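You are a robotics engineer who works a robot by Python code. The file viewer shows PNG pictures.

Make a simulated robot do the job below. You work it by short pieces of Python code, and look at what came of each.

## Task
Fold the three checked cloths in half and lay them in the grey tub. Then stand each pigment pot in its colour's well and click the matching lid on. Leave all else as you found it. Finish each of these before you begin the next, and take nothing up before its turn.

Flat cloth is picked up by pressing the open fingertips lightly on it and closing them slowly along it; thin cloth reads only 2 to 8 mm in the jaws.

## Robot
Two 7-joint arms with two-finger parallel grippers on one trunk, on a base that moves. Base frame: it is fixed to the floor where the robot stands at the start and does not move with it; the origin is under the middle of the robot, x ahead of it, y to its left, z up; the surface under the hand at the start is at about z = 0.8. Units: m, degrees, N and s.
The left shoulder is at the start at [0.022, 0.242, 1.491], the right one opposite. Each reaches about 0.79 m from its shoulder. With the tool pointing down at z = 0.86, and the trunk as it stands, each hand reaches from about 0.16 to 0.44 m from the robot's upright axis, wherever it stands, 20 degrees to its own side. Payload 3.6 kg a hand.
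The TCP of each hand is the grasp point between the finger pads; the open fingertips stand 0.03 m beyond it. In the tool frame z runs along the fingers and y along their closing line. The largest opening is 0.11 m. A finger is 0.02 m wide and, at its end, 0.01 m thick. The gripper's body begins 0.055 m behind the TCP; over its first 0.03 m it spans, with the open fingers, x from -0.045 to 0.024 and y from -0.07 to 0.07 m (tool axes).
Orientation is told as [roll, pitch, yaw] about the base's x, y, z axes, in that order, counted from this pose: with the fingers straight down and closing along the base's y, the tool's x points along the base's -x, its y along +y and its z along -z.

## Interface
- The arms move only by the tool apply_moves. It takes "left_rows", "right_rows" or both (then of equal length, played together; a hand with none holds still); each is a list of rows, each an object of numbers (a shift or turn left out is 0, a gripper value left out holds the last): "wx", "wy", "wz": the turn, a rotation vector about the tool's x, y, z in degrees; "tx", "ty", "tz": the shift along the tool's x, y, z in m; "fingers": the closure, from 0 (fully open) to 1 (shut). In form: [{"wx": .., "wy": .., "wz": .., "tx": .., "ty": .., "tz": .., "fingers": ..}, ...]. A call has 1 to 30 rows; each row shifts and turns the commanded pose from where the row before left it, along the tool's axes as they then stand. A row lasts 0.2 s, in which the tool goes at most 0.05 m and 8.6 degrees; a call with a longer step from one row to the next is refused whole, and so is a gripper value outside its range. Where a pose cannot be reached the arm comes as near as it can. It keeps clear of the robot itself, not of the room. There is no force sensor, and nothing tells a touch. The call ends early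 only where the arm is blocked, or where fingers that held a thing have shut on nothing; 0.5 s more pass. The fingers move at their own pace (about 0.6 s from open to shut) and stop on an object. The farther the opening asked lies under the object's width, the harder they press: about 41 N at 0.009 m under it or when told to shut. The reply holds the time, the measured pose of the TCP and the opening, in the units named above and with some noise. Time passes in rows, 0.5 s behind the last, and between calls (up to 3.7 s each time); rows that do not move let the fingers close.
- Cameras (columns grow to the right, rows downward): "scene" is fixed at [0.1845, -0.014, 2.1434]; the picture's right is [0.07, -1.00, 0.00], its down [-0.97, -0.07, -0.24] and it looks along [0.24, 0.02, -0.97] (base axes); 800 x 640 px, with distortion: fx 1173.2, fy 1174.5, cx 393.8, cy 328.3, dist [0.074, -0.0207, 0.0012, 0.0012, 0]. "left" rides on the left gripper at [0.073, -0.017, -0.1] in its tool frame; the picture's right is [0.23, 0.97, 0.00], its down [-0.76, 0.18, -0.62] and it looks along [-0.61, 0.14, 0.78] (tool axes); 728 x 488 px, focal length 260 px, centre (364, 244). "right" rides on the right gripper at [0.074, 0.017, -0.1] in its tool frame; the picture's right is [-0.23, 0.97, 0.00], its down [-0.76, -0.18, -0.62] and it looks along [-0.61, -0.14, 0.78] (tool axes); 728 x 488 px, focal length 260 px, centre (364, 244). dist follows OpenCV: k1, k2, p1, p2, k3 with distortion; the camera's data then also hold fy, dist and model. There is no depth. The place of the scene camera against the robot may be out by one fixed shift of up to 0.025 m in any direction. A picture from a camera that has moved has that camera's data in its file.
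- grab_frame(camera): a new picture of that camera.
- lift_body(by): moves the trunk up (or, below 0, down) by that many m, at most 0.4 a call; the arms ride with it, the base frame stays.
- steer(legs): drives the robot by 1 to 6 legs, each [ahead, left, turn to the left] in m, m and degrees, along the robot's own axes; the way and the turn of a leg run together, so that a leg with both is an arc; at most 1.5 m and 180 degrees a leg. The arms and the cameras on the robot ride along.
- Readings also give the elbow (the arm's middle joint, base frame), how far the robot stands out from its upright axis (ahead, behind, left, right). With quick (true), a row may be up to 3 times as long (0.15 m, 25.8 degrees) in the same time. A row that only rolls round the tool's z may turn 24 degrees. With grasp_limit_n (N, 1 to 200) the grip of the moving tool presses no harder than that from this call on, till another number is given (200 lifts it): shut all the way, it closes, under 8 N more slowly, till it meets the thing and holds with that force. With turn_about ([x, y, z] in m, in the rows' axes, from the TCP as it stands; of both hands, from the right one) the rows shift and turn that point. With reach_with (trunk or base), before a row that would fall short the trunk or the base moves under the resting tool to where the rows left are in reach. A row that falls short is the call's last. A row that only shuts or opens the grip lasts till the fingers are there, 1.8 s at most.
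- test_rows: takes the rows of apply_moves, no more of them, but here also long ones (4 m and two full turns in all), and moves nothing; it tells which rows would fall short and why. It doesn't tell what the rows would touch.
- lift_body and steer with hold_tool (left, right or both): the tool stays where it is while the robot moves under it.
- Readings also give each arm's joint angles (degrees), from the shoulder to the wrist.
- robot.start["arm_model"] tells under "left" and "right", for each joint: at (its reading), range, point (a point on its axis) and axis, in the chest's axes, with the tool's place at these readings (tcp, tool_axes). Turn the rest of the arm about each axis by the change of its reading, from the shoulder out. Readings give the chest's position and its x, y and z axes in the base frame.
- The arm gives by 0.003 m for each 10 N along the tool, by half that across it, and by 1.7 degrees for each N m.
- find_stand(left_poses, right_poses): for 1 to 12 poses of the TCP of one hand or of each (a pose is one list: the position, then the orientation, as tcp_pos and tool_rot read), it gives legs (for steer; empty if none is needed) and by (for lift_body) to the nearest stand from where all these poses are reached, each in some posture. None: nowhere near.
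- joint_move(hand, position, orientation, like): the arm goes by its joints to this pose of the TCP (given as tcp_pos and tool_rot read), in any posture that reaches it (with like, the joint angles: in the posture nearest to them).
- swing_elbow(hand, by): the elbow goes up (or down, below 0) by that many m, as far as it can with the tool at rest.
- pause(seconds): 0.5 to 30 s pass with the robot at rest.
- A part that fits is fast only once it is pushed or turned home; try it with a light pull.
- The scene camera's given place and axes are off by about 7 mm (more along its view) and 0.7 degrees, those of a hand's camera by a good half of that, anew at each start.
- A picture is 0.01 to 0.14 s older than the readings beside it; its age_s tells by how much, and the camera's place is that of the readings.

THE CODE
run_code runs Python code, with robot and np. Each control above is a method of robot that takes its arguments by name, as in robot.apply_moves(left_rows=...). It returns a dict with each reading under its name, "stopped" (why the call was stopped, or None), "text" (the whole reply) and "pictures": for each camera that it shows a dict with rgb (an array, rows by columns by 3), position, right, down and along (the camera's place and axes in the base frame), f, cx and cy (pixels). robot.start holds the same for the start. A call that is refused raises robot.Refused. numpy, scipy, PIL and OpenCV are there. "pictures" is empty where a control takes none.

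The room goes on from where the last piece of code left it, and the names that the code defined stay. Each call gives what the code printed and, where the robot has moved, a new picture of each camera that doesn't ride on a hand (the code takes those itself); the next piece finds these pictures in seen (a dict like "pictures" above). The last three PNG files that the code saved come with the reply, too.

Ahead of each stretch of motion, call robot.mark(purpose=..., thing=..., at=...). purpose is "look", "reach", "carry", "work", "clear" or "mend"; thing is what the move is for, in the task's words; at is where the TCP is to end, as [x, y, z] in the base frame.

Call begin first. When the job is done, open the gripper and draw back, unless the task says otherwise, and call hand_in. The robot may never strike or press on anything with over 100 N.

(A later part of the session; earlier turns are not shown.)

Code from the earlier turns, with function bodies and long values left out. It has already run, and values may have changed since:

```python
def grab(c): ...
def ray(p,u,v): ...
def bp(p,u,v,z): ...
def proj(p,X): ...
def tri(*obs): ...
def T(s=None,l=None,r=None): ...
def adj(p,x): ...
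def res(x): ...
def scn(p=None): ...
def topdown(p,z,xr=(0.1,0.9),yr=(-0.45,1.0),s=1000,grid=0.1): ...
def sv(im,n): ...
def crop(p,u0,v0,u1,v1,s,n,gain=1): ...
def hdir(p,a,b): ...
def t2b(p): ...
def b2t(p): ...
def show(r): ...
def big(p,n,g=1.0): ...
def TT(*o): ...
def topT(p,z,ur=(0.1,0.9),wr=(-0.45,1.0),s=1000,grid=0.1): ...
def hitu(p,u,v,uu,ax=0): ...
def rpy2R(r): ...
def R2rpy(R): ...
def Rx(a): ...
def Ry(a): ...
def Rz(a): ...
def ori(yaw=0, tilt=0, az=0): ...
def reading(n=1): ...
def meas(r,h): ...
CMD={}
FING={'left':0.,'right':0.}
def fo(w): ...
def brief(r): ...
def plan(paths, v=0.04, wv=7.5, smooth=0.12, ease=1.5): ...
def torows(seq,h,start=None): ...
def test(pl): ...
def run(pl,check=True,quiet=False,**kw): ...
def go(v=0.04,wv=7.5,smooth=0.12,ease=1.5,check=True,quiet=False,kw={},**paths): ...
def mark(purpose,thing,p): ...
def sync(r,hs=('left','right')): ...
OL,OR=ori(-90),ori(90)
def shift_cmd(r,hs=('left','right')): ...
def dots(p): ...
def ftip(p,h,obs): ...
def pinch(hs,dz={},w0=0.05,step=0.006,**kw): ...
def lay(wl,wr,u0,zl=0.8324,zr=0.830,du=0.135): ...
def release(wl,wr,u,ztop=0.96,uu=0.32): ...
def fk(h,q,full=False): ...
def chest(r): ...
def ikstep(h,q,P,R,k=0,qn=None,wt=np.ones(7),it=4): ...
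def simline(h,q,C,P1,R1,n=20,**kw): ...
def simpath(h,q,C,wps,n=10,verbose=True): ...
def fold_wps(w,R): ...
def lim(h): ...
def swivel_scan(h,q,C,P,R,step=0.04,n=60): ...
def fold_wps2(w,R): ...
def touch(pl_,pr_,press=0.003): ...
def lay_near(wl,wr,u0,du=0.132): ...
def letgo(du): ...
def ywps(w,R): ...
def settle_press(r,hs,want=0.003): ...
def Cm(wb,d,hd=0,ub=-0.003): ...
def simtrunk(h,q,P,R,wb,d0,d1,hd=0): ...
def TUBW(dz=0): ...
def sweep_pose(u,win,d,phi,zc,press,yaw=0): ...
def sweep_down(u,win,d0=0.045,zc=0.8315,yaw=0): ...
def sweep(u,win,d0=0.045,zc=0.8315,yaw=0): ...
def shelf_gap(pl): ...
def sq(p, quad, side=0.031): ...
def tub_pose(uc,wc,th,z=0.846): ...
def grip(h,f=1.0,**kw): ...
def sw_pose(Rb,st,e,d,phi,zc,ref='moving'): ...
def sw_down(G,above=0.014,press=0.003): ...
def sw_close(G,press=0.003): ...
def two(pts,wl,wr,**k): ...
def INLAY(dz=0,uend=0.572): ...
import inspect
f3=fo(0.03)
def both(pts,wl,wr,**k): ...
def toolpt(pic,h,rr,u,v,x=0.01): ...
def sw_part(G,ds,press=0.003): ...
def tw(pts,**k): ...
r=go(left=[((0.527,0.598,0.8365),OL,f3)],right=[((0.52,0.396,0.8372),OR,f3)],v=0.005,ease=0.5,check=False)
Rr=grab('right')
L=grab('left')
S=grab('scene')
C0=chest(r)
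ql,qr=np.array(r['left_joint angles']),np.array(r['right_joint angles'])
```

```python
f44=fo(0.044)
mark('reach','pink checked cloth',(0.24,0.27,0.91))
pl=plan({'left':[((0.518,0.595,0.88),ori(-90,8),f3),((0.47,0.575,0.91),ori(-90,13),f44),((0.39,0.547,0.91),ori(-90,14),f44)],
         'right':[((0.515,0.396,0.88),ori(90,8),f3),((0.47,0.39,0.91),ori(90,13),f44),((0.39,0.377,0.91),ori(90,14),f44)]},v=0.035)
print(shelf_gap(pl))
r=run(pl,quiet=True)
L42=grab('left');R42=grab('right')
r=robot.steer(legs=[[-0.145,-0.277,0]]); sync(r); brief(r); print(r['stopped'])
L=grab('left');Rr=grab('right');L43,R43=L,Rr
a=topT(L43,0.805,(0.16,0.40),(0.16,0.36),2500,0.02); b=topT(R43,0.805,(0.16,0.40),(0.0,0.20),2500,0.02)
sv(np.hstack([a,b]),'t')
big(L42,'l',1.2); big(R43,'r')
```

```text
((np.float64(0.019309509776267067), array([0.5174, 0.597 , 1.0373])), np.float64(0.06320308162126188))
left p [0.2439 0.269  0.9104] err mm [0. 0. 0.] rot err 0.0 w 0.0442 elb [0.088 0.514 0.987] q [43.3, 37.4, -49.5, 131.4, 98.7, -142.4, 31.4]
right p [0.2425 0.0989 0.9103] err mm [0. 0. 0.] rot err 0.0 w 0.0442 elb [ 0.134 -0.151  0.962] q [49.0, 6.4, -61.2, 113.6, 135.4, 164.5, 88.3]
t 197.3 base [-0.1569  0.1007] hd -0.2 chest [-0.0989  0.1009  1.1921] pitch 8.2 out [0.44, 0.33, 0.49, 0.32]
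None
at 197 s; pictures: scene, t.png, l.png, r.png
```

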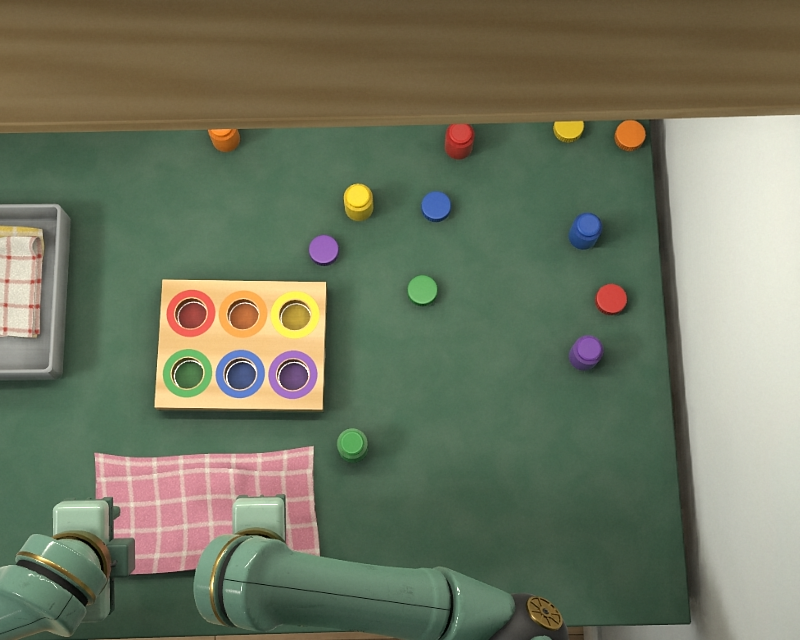

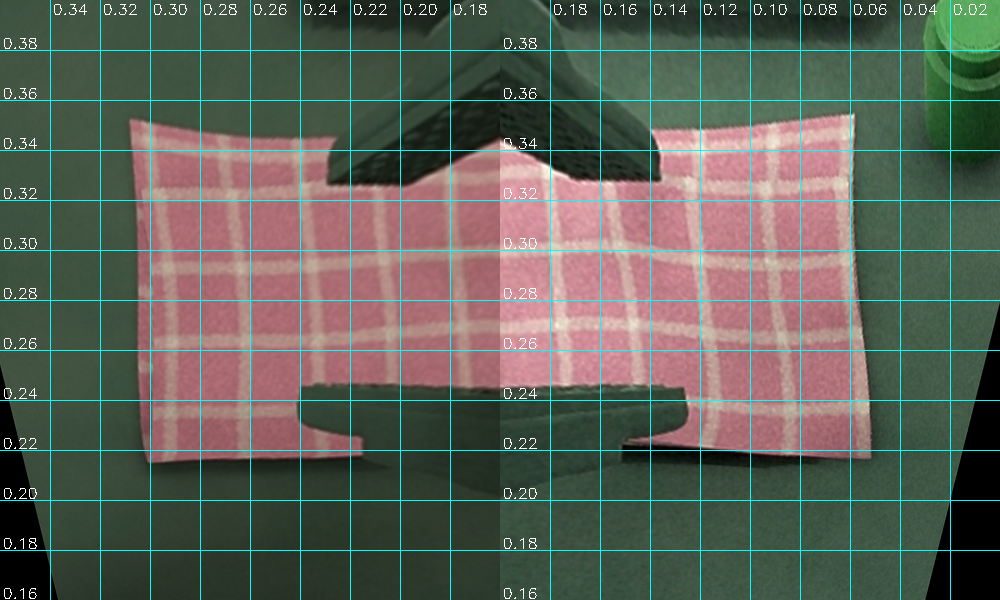

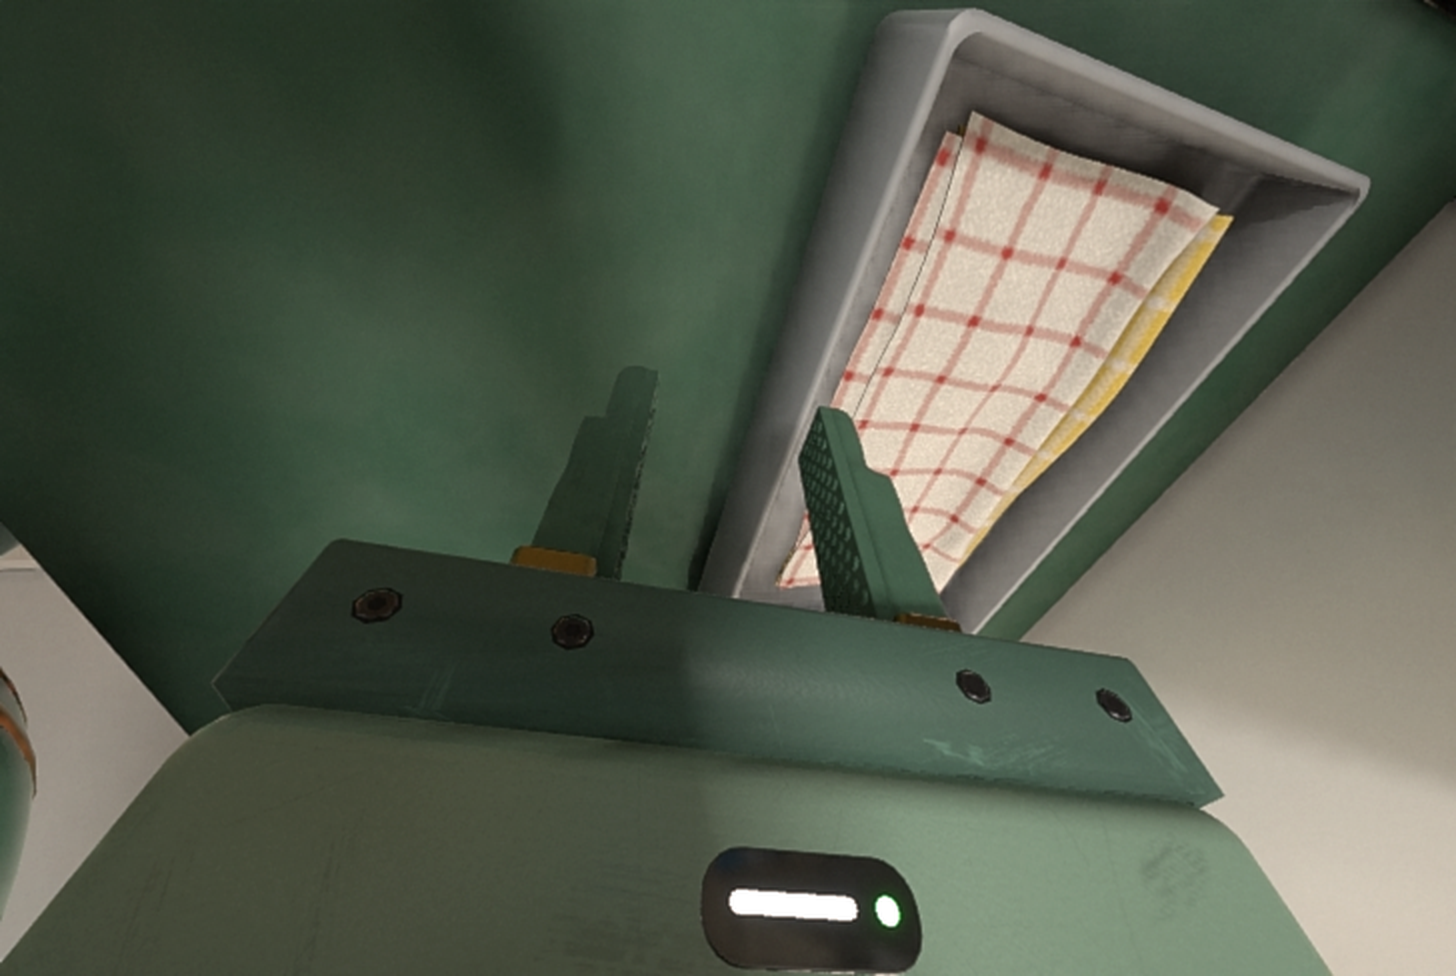

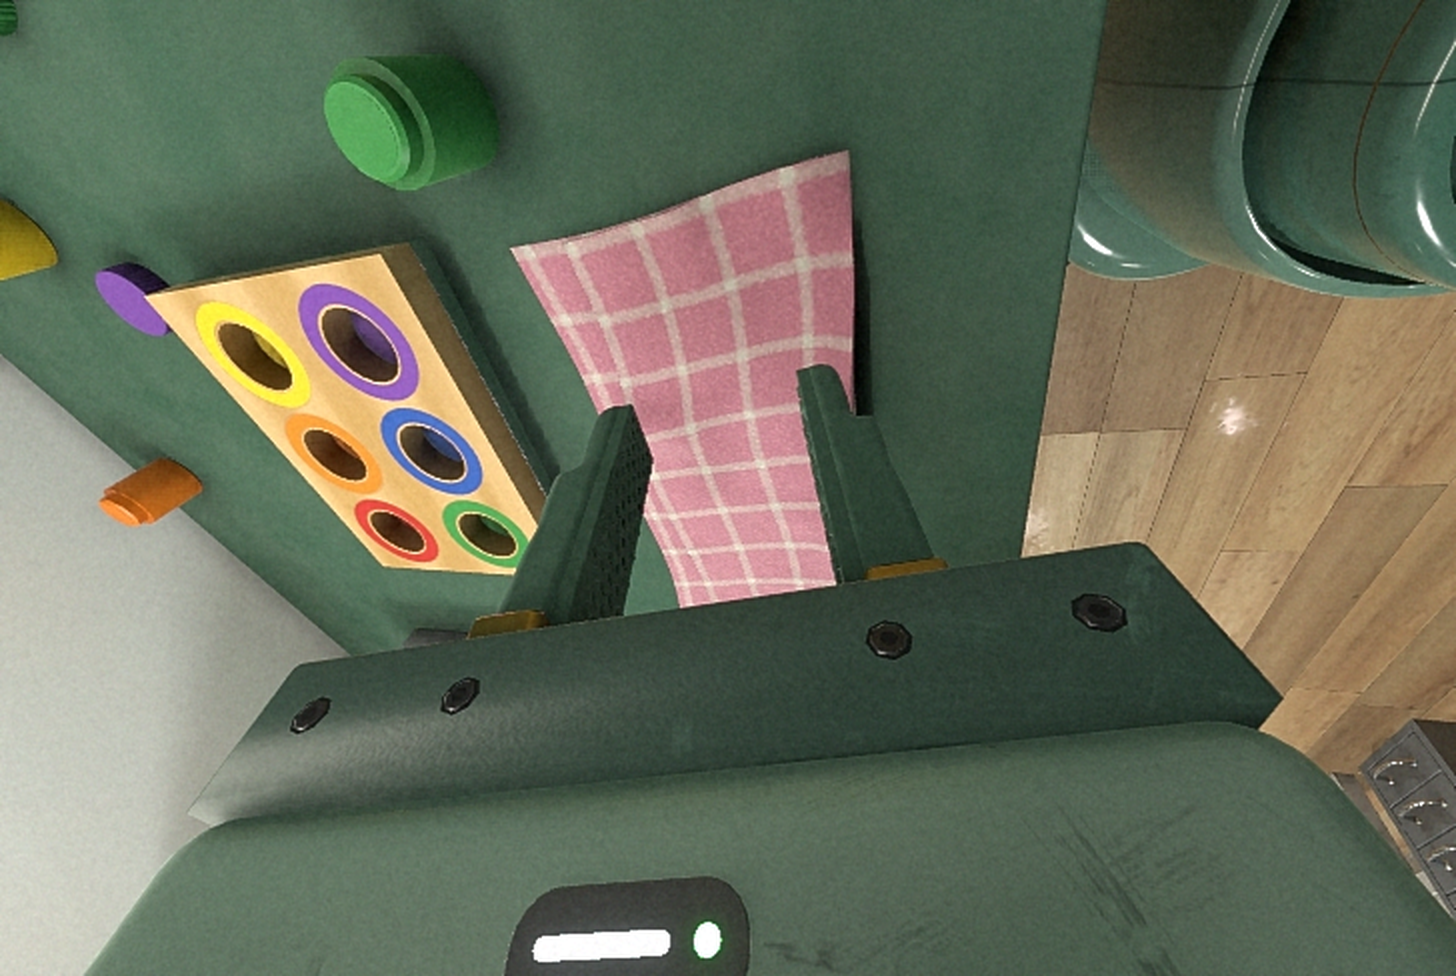

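```python
G={'left':dict(R=OL,st=(0.185,0.263),e=(1,0),d0=0.042,phi=(2,2),zc=0.833),
   'right':dict(R=OR,st=(0.187,0.096),e=(1,0),d0=0.042,phi=(2,2),zc=0.8305)}
mark('reach','pink checked cloth',(0.207,0.263,0.833))
r=sw_down(G)
L=grab('left');Rr=grab('right')
crop(L,200,80,560,330,3,'l',1.4); crop(Rr,170,80,530,330,3,'r',1.1)
```

```text
left p [0.2068 0.2634 0.8337] err mm [-0.3  0.4  2.8] rot err 0.9 w 0.0411 elb [0.06  0.501 0.959] q [35.1, 34.8, -50.6, 121.7, 98.1, -137.7, 24.4]
right p [0.2083 0.0962 0.8318] err mm [-0.8  0.2  3.4] rot err 0.4 w 0.0408 elb [ 0.077 -0.137  0.919] q [35.3, 3.5, -54.0, 104.3, 138.9, 158.7, 83.8]
t 199.3 base [-0.1567  0.101 ] hd -0.2 chest [-0.1005  0.1007  1.1927] pitch 8.1 out [0.42, 0.33, 0.48, 0.31]
{'left': np.float64(0.8328), 'right': np.float64(0.8309)}
at 199 s; pictures: scene, l.png, r.png
```

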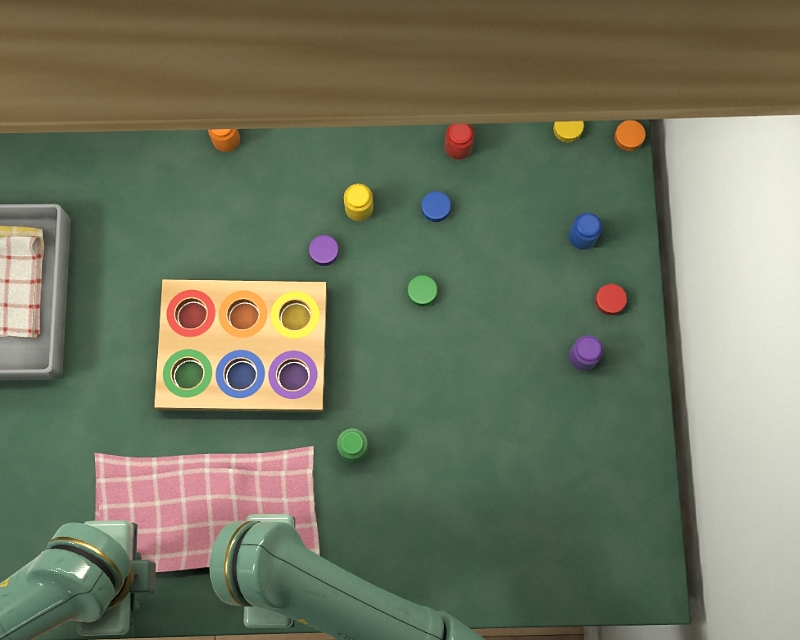

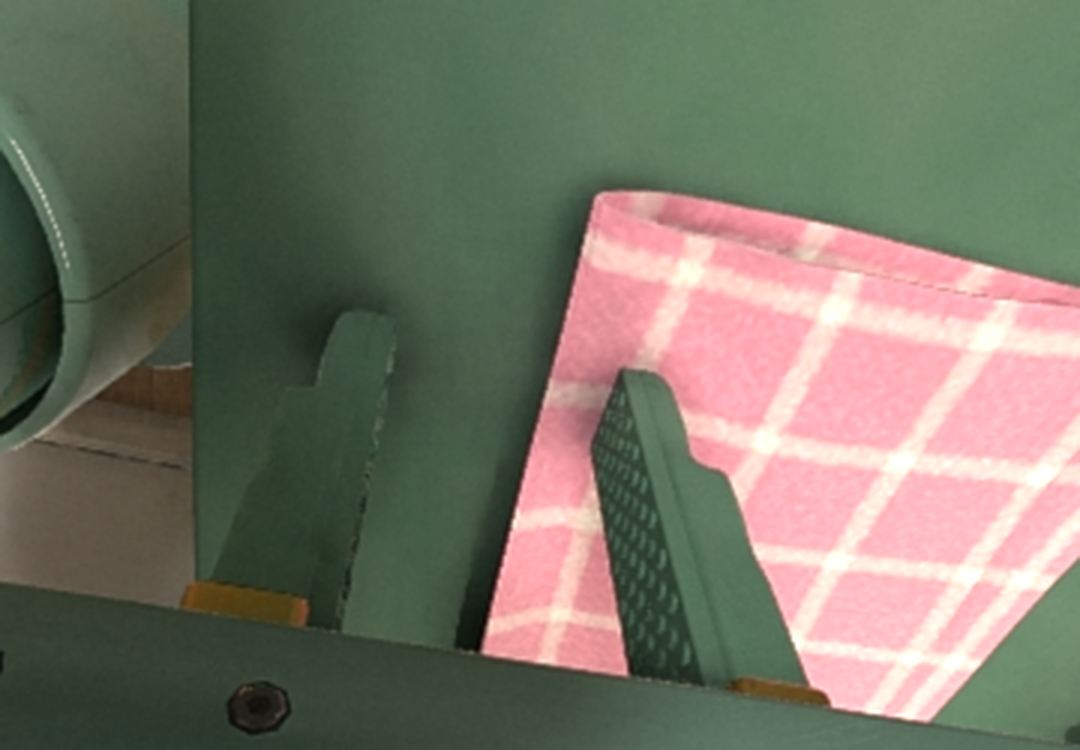

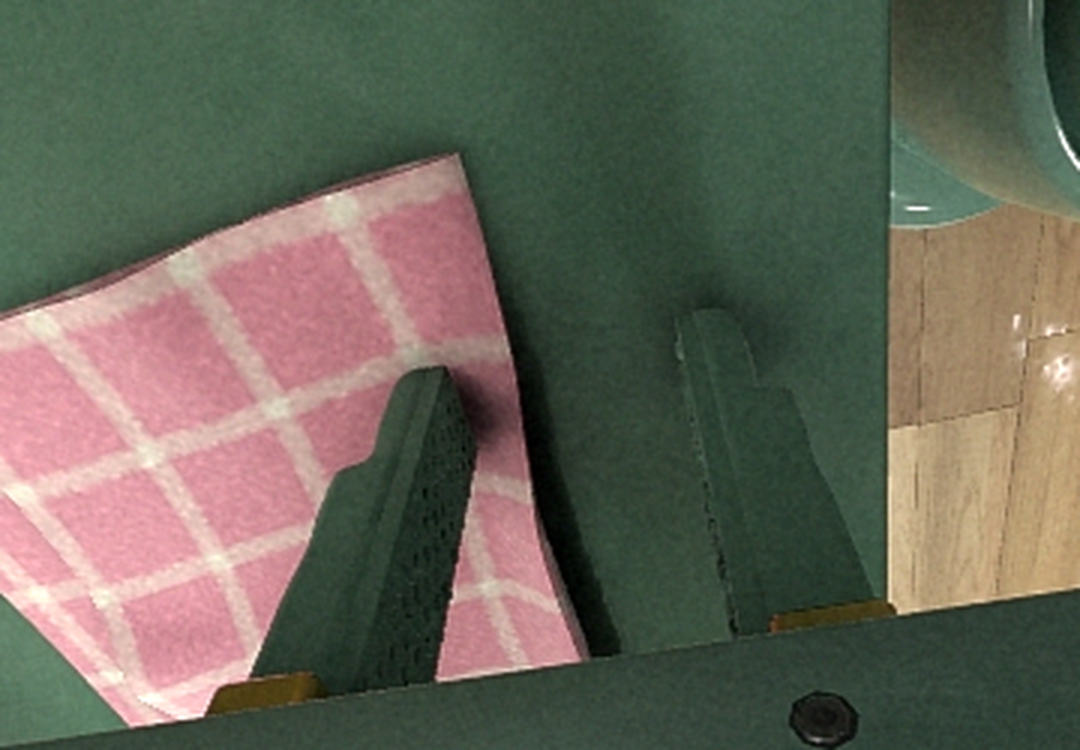

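```python
mark('work','pink checked cloth',(0.267,0.263,0.833))
pp={}
for h in G:
    P,R=CMD[h]; pp[h]=[(P+np.array([0.061,0,0.0008]),R,FING[h])]
r=go(left=pp['left'],right=pp['right'],v=0.009,ease=0.7,check=False)
L=grab('left');Rr=grab('right')
crop(L,200,80,560,330,3,'l',1.2); crop(Rr,170,80,530,330,3,'r',1.1)
```

```text
left p [0.2656 0.263  0.834 ] err mm [-2.4  0.   2.3] rot err 0.2 w 0.0408 elb [0.088 0.478 0.962] q [40.2, 29.6, -47.6, 108.9, 98.5, -137.5, 16.0]
right p [0.2675 0.0965 0.8316] err mm [-2.5  0.5  2.4] rot err 0.2 w 0.0408 elb [ 0.098 -0.115  0.934] q [39.6, -0.8, -47.3, 91.7, 143.0, 151.3, 80.5]
t 201.2 base [-0.1566  0.101 ] hd -0.2 chest [-0.1006  0.1008  1.1926] pitch 8.1 out [0.48, 0.33, 0.45, 0.31]
at 201 s; pictures: scene, l.png, r.png
```

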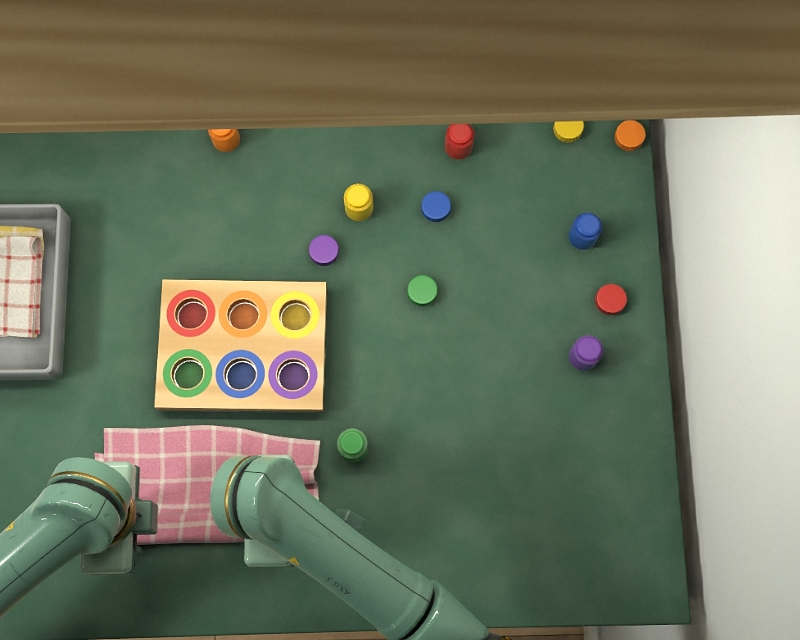

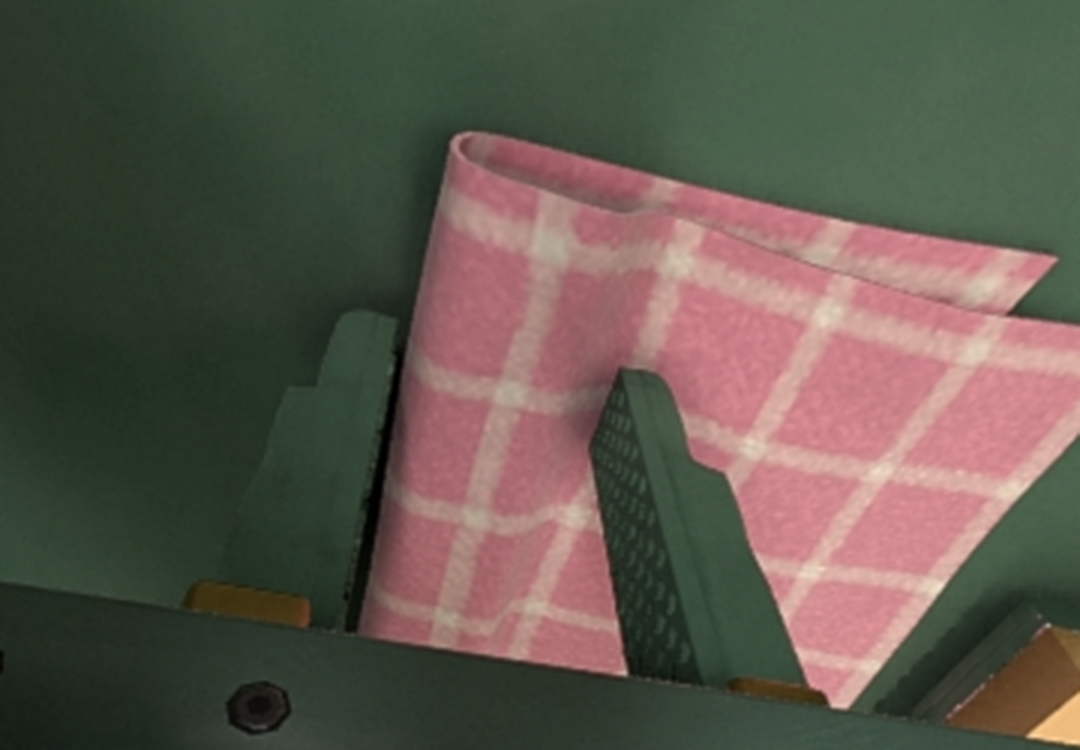

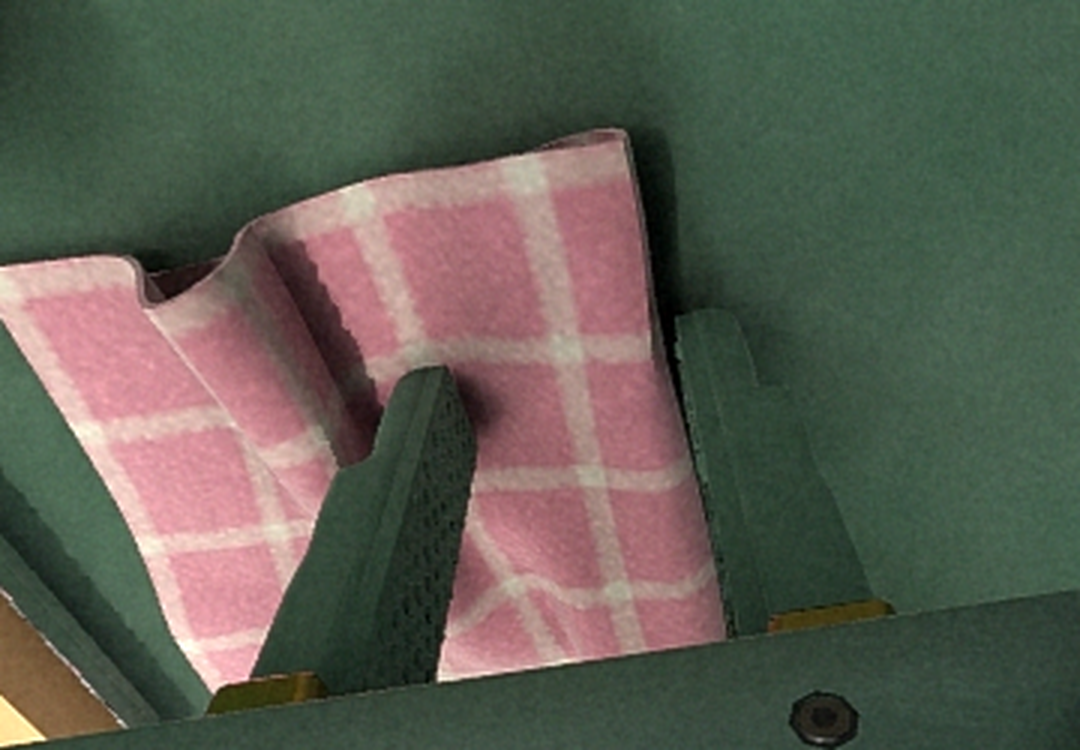

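```python
G['left'].update(st=(0.246,0.263),d0=0.041,phi=(0.5,0)); G['right'].update(st=(0.248,0.096),d0=0.041,phi=(0.5,0))
r=sw_close(G)
L=grab('left');Rr=grab('right')
crop(L,200,80,560,330,3,'l',1.2); crop(Rr,170,80,530,330,3,'r',1.1)
```

```text
left p [0.2499 0.2625 0.8329] err mm [ 1.9 -0.5  3.1] rot err 0.5 w 0.0024 elb [0.075 0.486 0.957] q [37.5, 31.3, -47.9, 114.3, 95.3, -136.2, 17.4]
right p [0.2512 0.0959 0.8306] err mm [ 1.2 -0.1  2.7] rot err 0.5 w 0.0020 elb [ 0.085 -0.123  0.925] q [36.7, 0.6, -49.1, 97.6, 140.2, 151.8, 82.0]
t 203.5 base [-0.1566  0.1011] hd -0.2 chest [-0.099   0.1006  1.1925] pitch 8.2 out [0.46, 0.33, 0.46, 0.31]
at 204 s; pictures: scene, l.png, r.png
```

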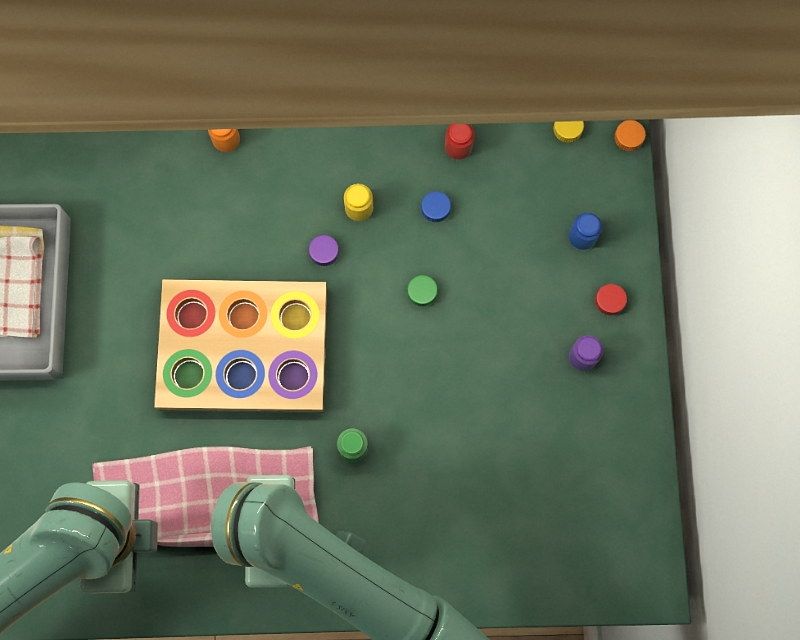

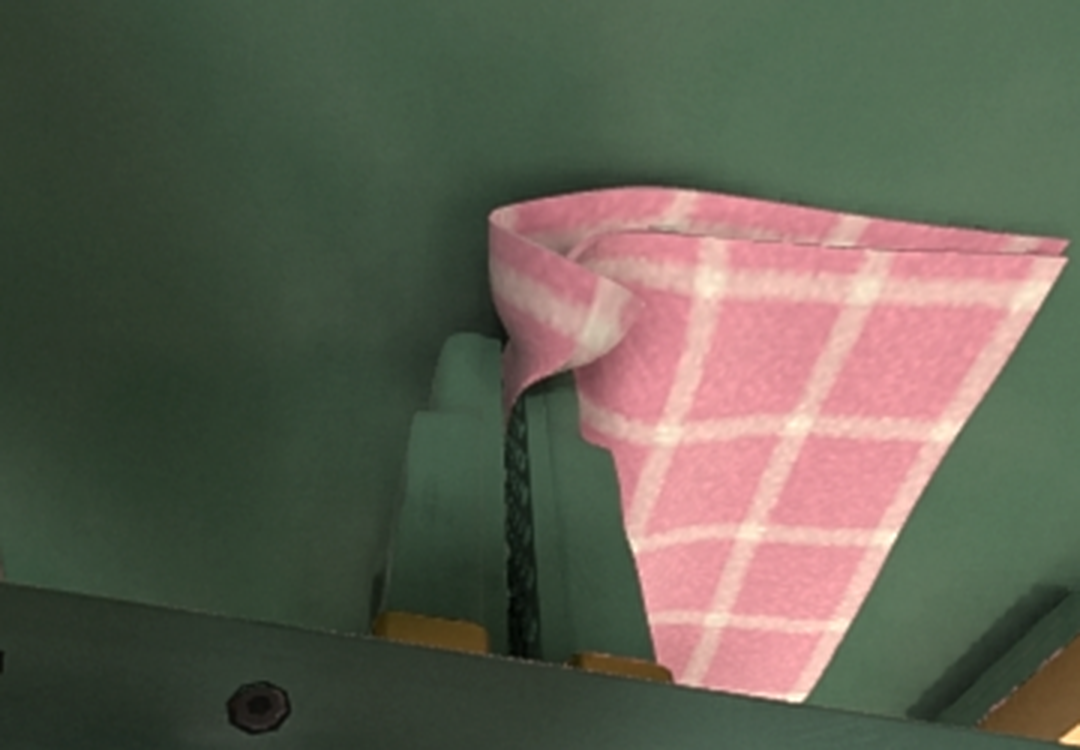

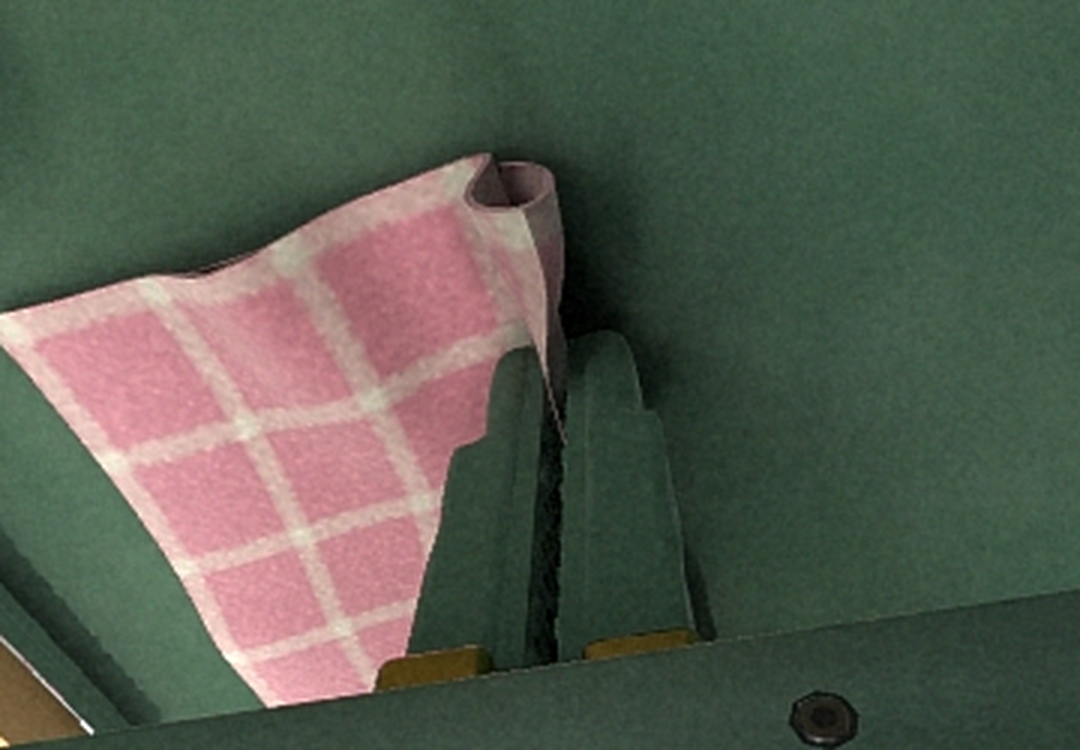

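```python
mark('carry','pink checked cloth',(0.405,0.584,0.98))
pl=tw([(0.255,0.86,3,0.263,0.096),(0.268,0.92,11,0.272,0.105),(0.262,0.972,17,0.295,0.128),(0.255,0.98,17,0.307,0.140)],v=0.024)
r=run(pl)
L=grab('left');Rr=grab('right')
crop(L,200,50,560,330,3,'l',1.2); crop(Rr,170,50,530,330,3,'r',1.1)
```

```text
left p [0.2543 0.3067 0.9818] err mm [-0.7 -0.3  0.8] rot err 0.3 w 0.0020 elb [0.104 0.557 1.054] q [56.5, 47.8, -49.0, 135.7, 111.5, -138.9, 32.0]
right p [0.2543 0.1399 0.9804] err mm [-0.7 -0.1  0.4] rot err 0.2 w 0.0020 elb [ 0.192 -0.122  1.037] q [66.8, 1.1, -67.0, 108.8, 149.8, 164.4, 100.3]
t 205.8 base [-0.1566  0.101 ] hd -0.2 chest [-0.0992  0.1008  1.1927] pitch 8.2 out [0.44, 0.33, 0.53, 0.3]
at 206 s; pictures: scene, l.png, r.png
```

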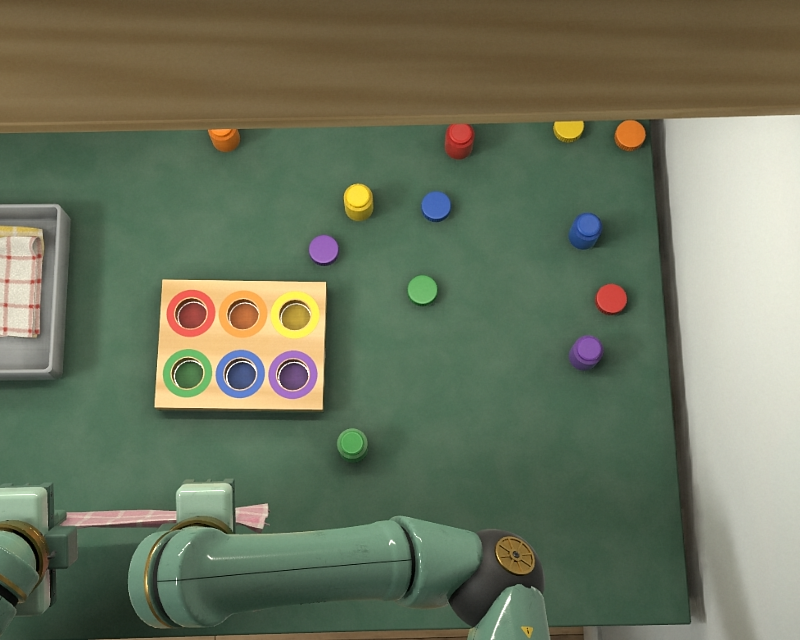

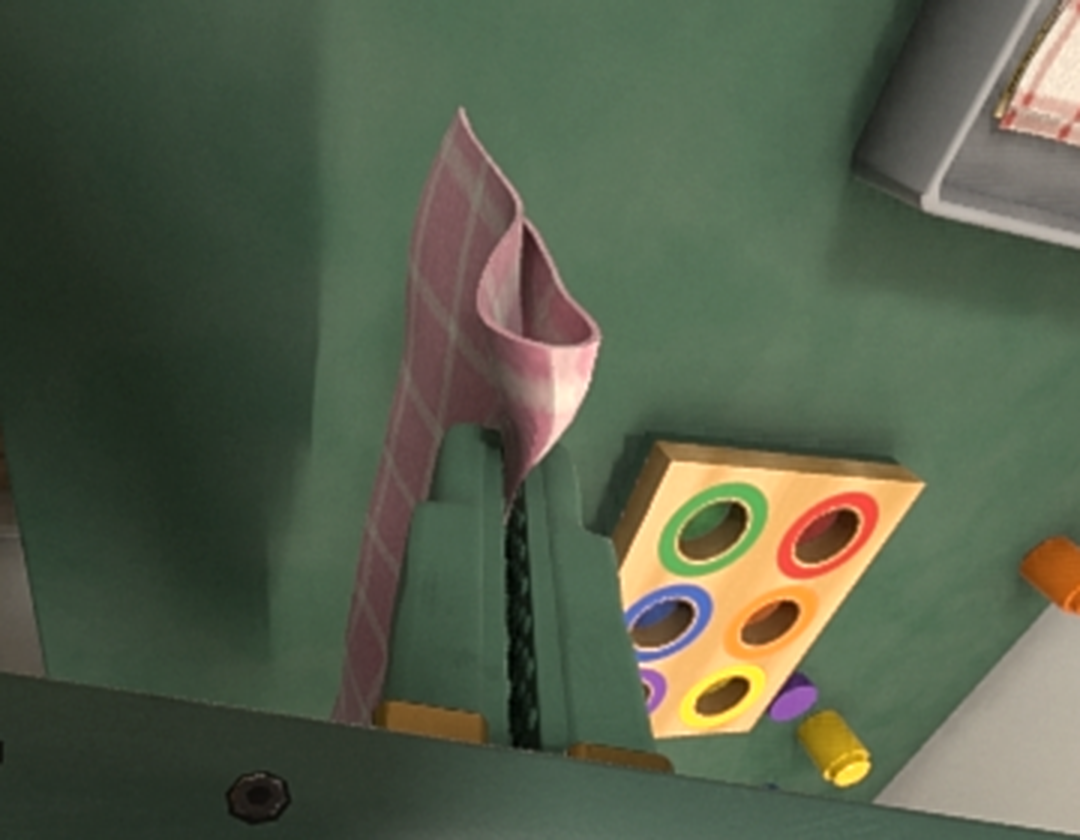

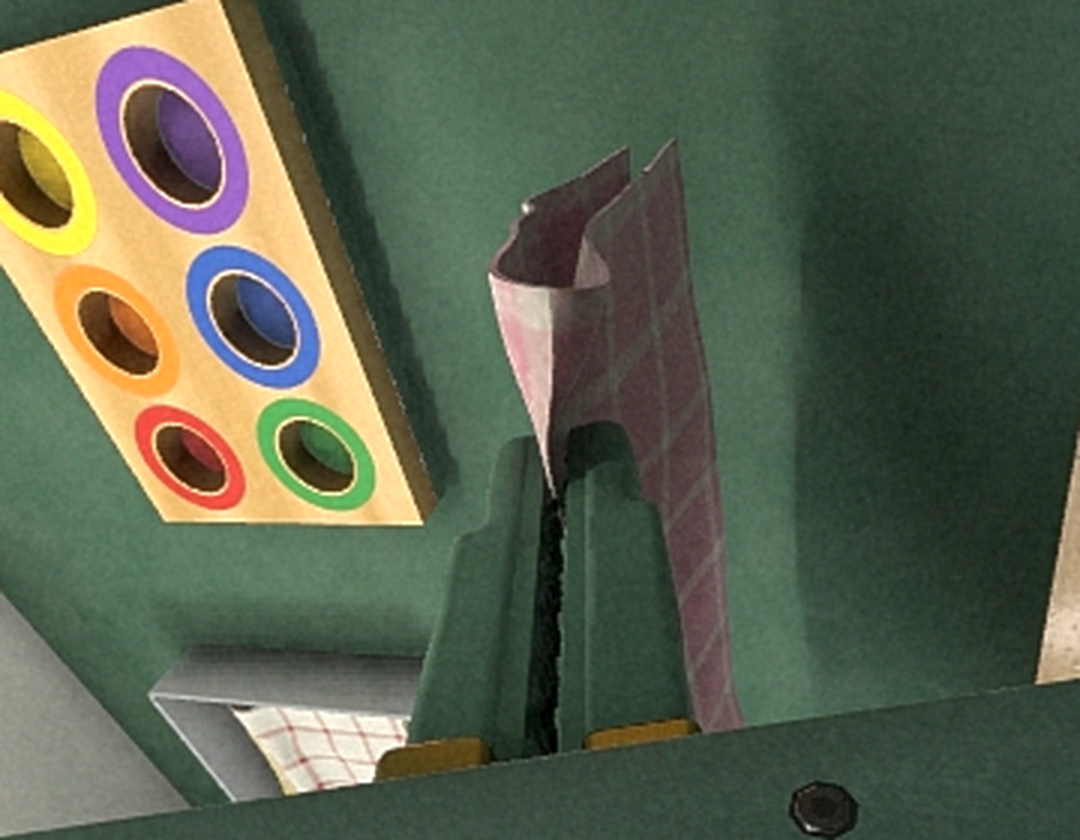

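```python
L44,R44=L,Rr; S44=grab('scene')
r=robot.steer(legs=[[0.146,0.274,0]]); sync(r); brief(r); print(r['stopped'])
L=grab('left');Rr=grab('right');L45,R45=L,Rr
a=topT(L45,0.815,(0.40,0.66),(0.46,0.68),2200,0.02); b=topT(R45,0.815,(0.40,0.66),(0.32,0.54),2200,0.02)
sv(np.hstack([a,b]),'t')
for nm,pic in (('L',L45),('R',R45)): big(pic,nm.lower())
```

```text
left p [0.4028 0.581  0.9813] err mm [0. 0. 0.] rot err 0.0 w 0.0020 elb [0.252 0.831 1.054] q [56.5, 47.7, -49.0, 135.7, 111.5, -138.9, 32.0]
right p [0.4027 0.4143 0.9801] err mm [0. 0. 0.] rot err 0.0 w 0.0020 elb [0.34  0.153 1.037] q [66.7, 1.1, -67.0, 108.8, 149.7, 164.4, 100.2]
t 209.5 base [-0.003   0.3695] hd -0.4 chest [0.0488 0.3752 1.1928] pitch 8.2 out [0.44, 0.28, 0.53, 0.3]
None
at 210 s; pictures: scene, t.png, l.png, r.png
```

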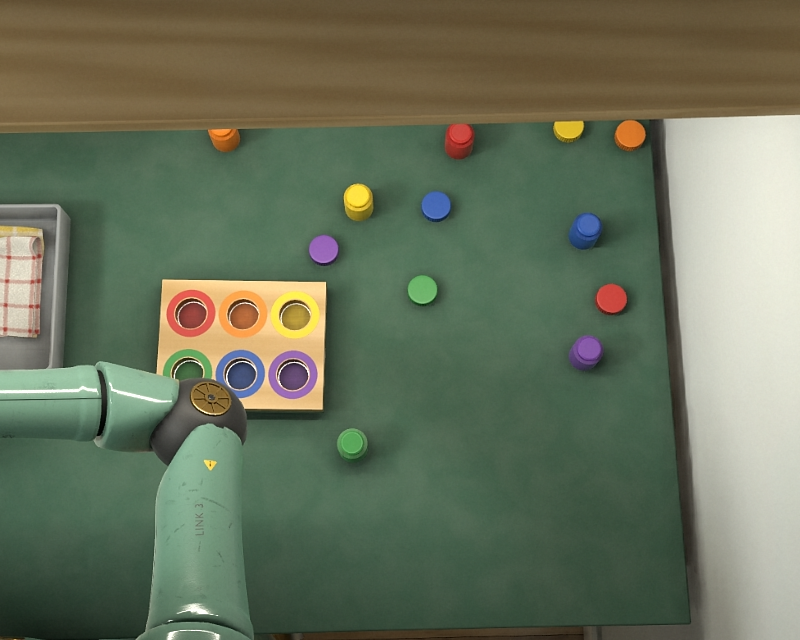

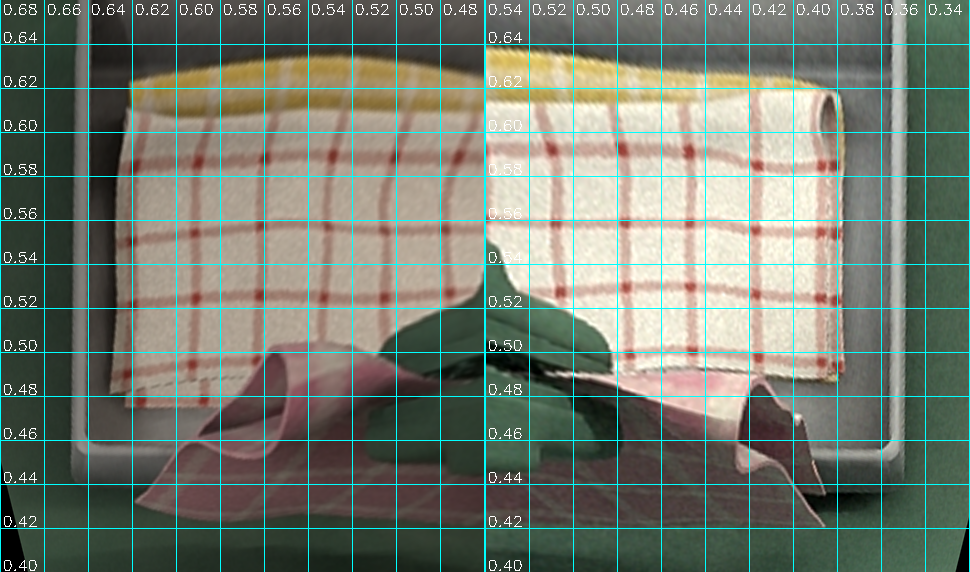

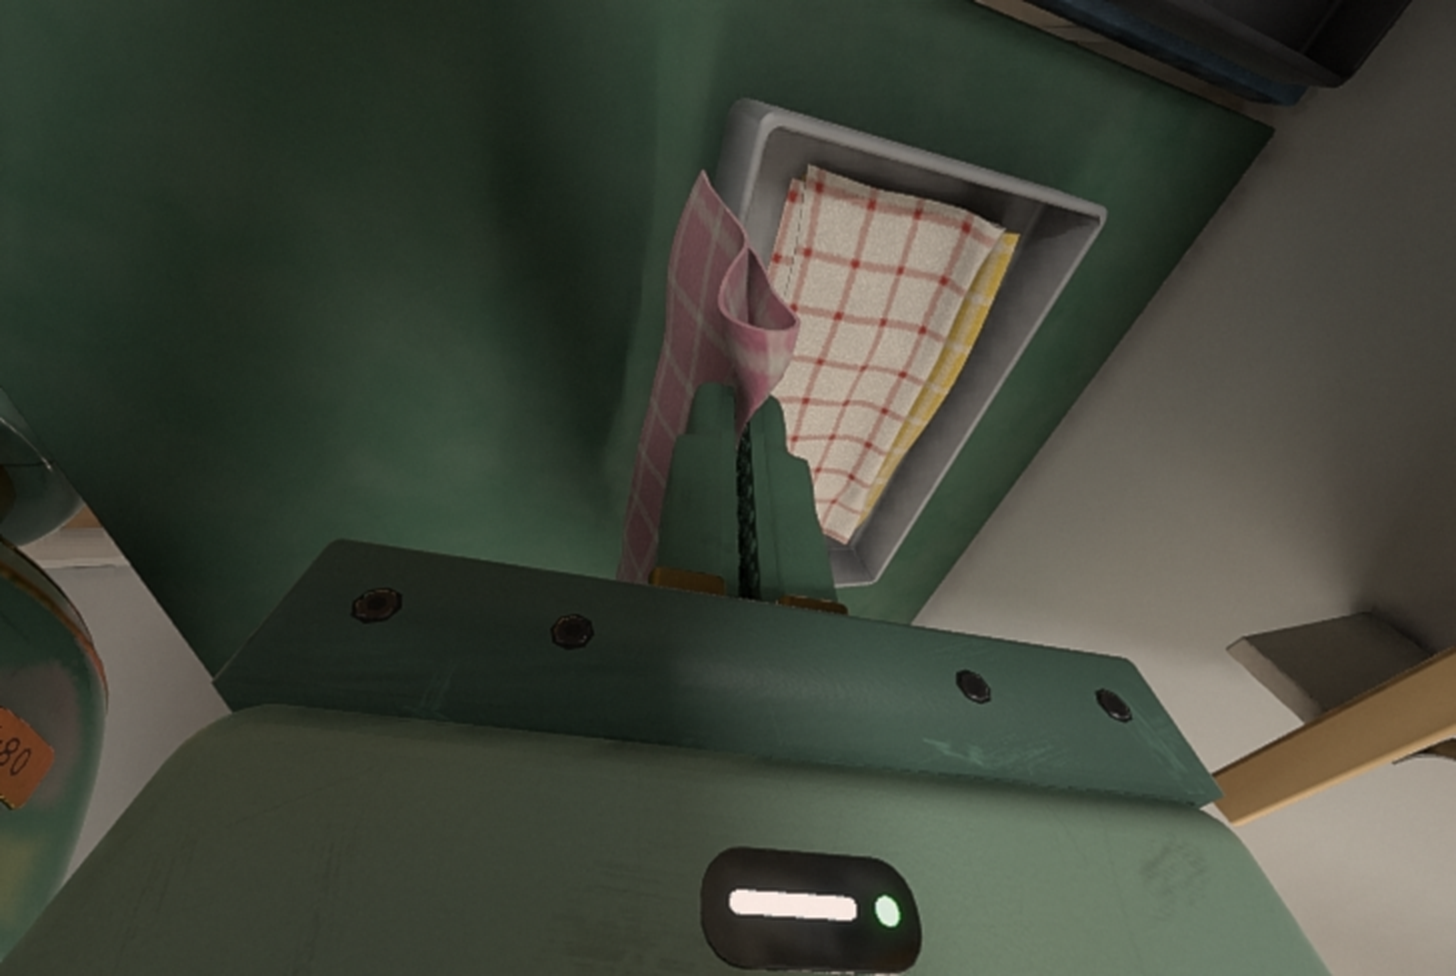

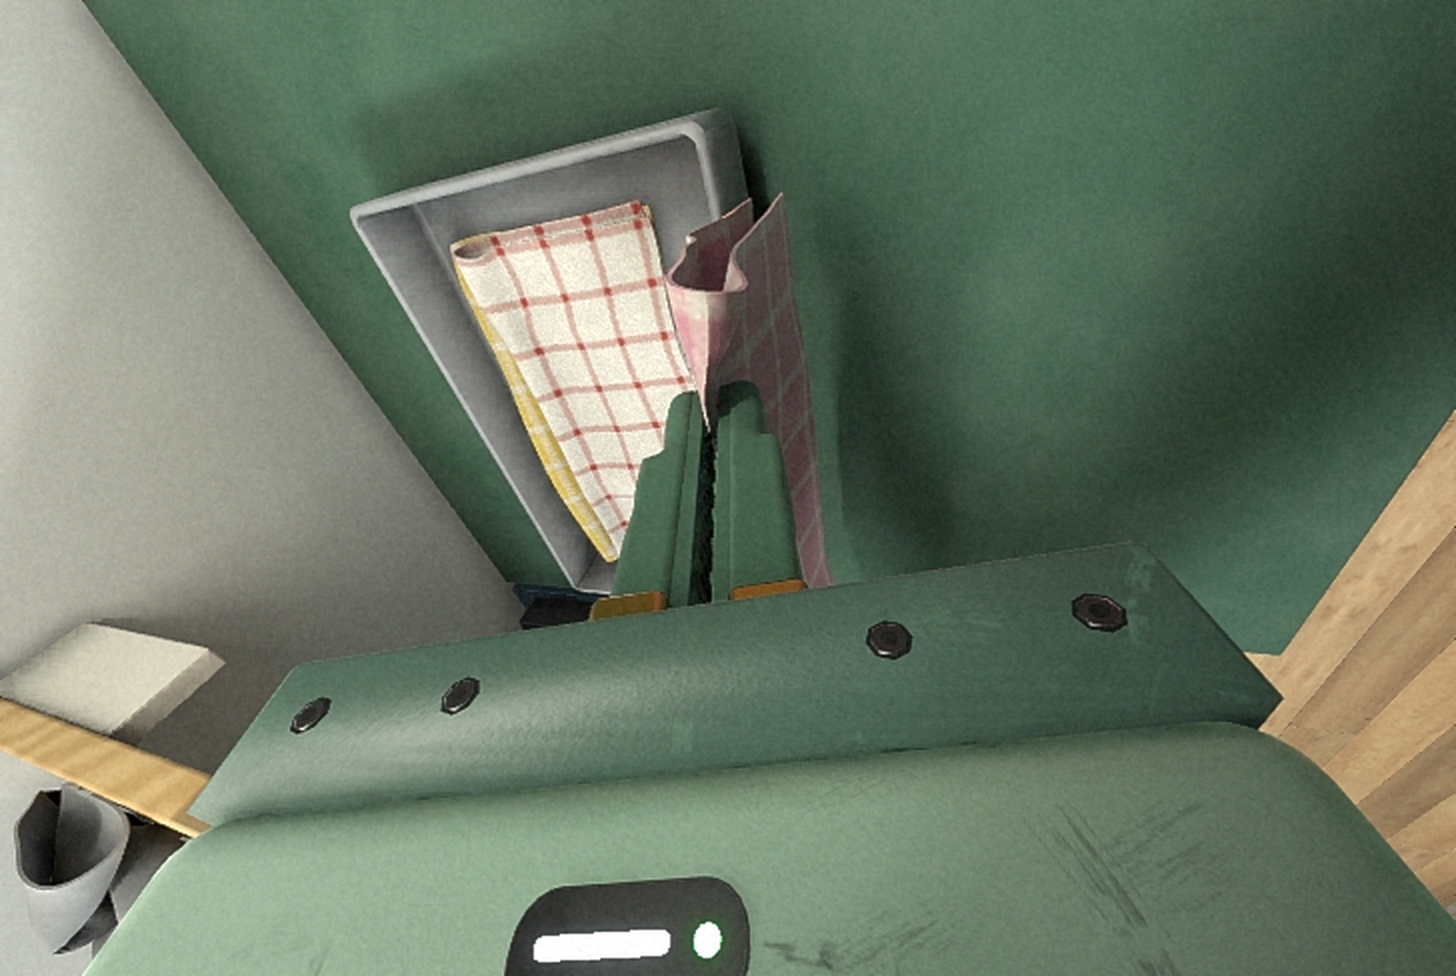

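```python
wl,wr=0.585,0.418
pts=[(0.44,0.958,17),(0.487,0.925,20),(0.527,0.882,23),(0.549,0.863,25),(0.559,0.856,25)]
pl=two(pts,wl,wr,v=0.02)
print(shelf_gap(pl))
mark('carry','pink checked cloth',(0.559,wl,0.856))
r=run(pl)
L=grab('left');Rr=grab('right')
crop(L,30,20,560,330,2,'l',1.2); crop(Rr,200,50,728,330,2,'r',1.1)
```

```text
((np.float64(0.05504709880762734), array([0.5654, 0.54  , 1.0089])), np.float64(0.035115030683065714))
left p [0.558  0.5846 0.8572] err mm [-1.  -0.4  0.2] rot err 0.3 w 0.0020 elb [0.248 0.751 0.971] q [42.9, 29.1, -39.8, 97.5, 61.2, -104.6, -18.8]
right p [0.5581 0.4171 0.8549] err mm [-0.9 -0.9 -0.1] rot err 0.3 w 0.0020 elb [0.275 0.219 0.972] q [47.7, -12.5, -42.8, 69.8, 146.2, 108.1, 99.5]
t 212.5 base [-0.0032  0.3691] hd -0.4 chest [0.0488 0.3742 1.1925] pitch 8.2 out [0.59, 0.28, 0.45, 0.3]
at 212 s; pictures: scene, l.png, r.png
```

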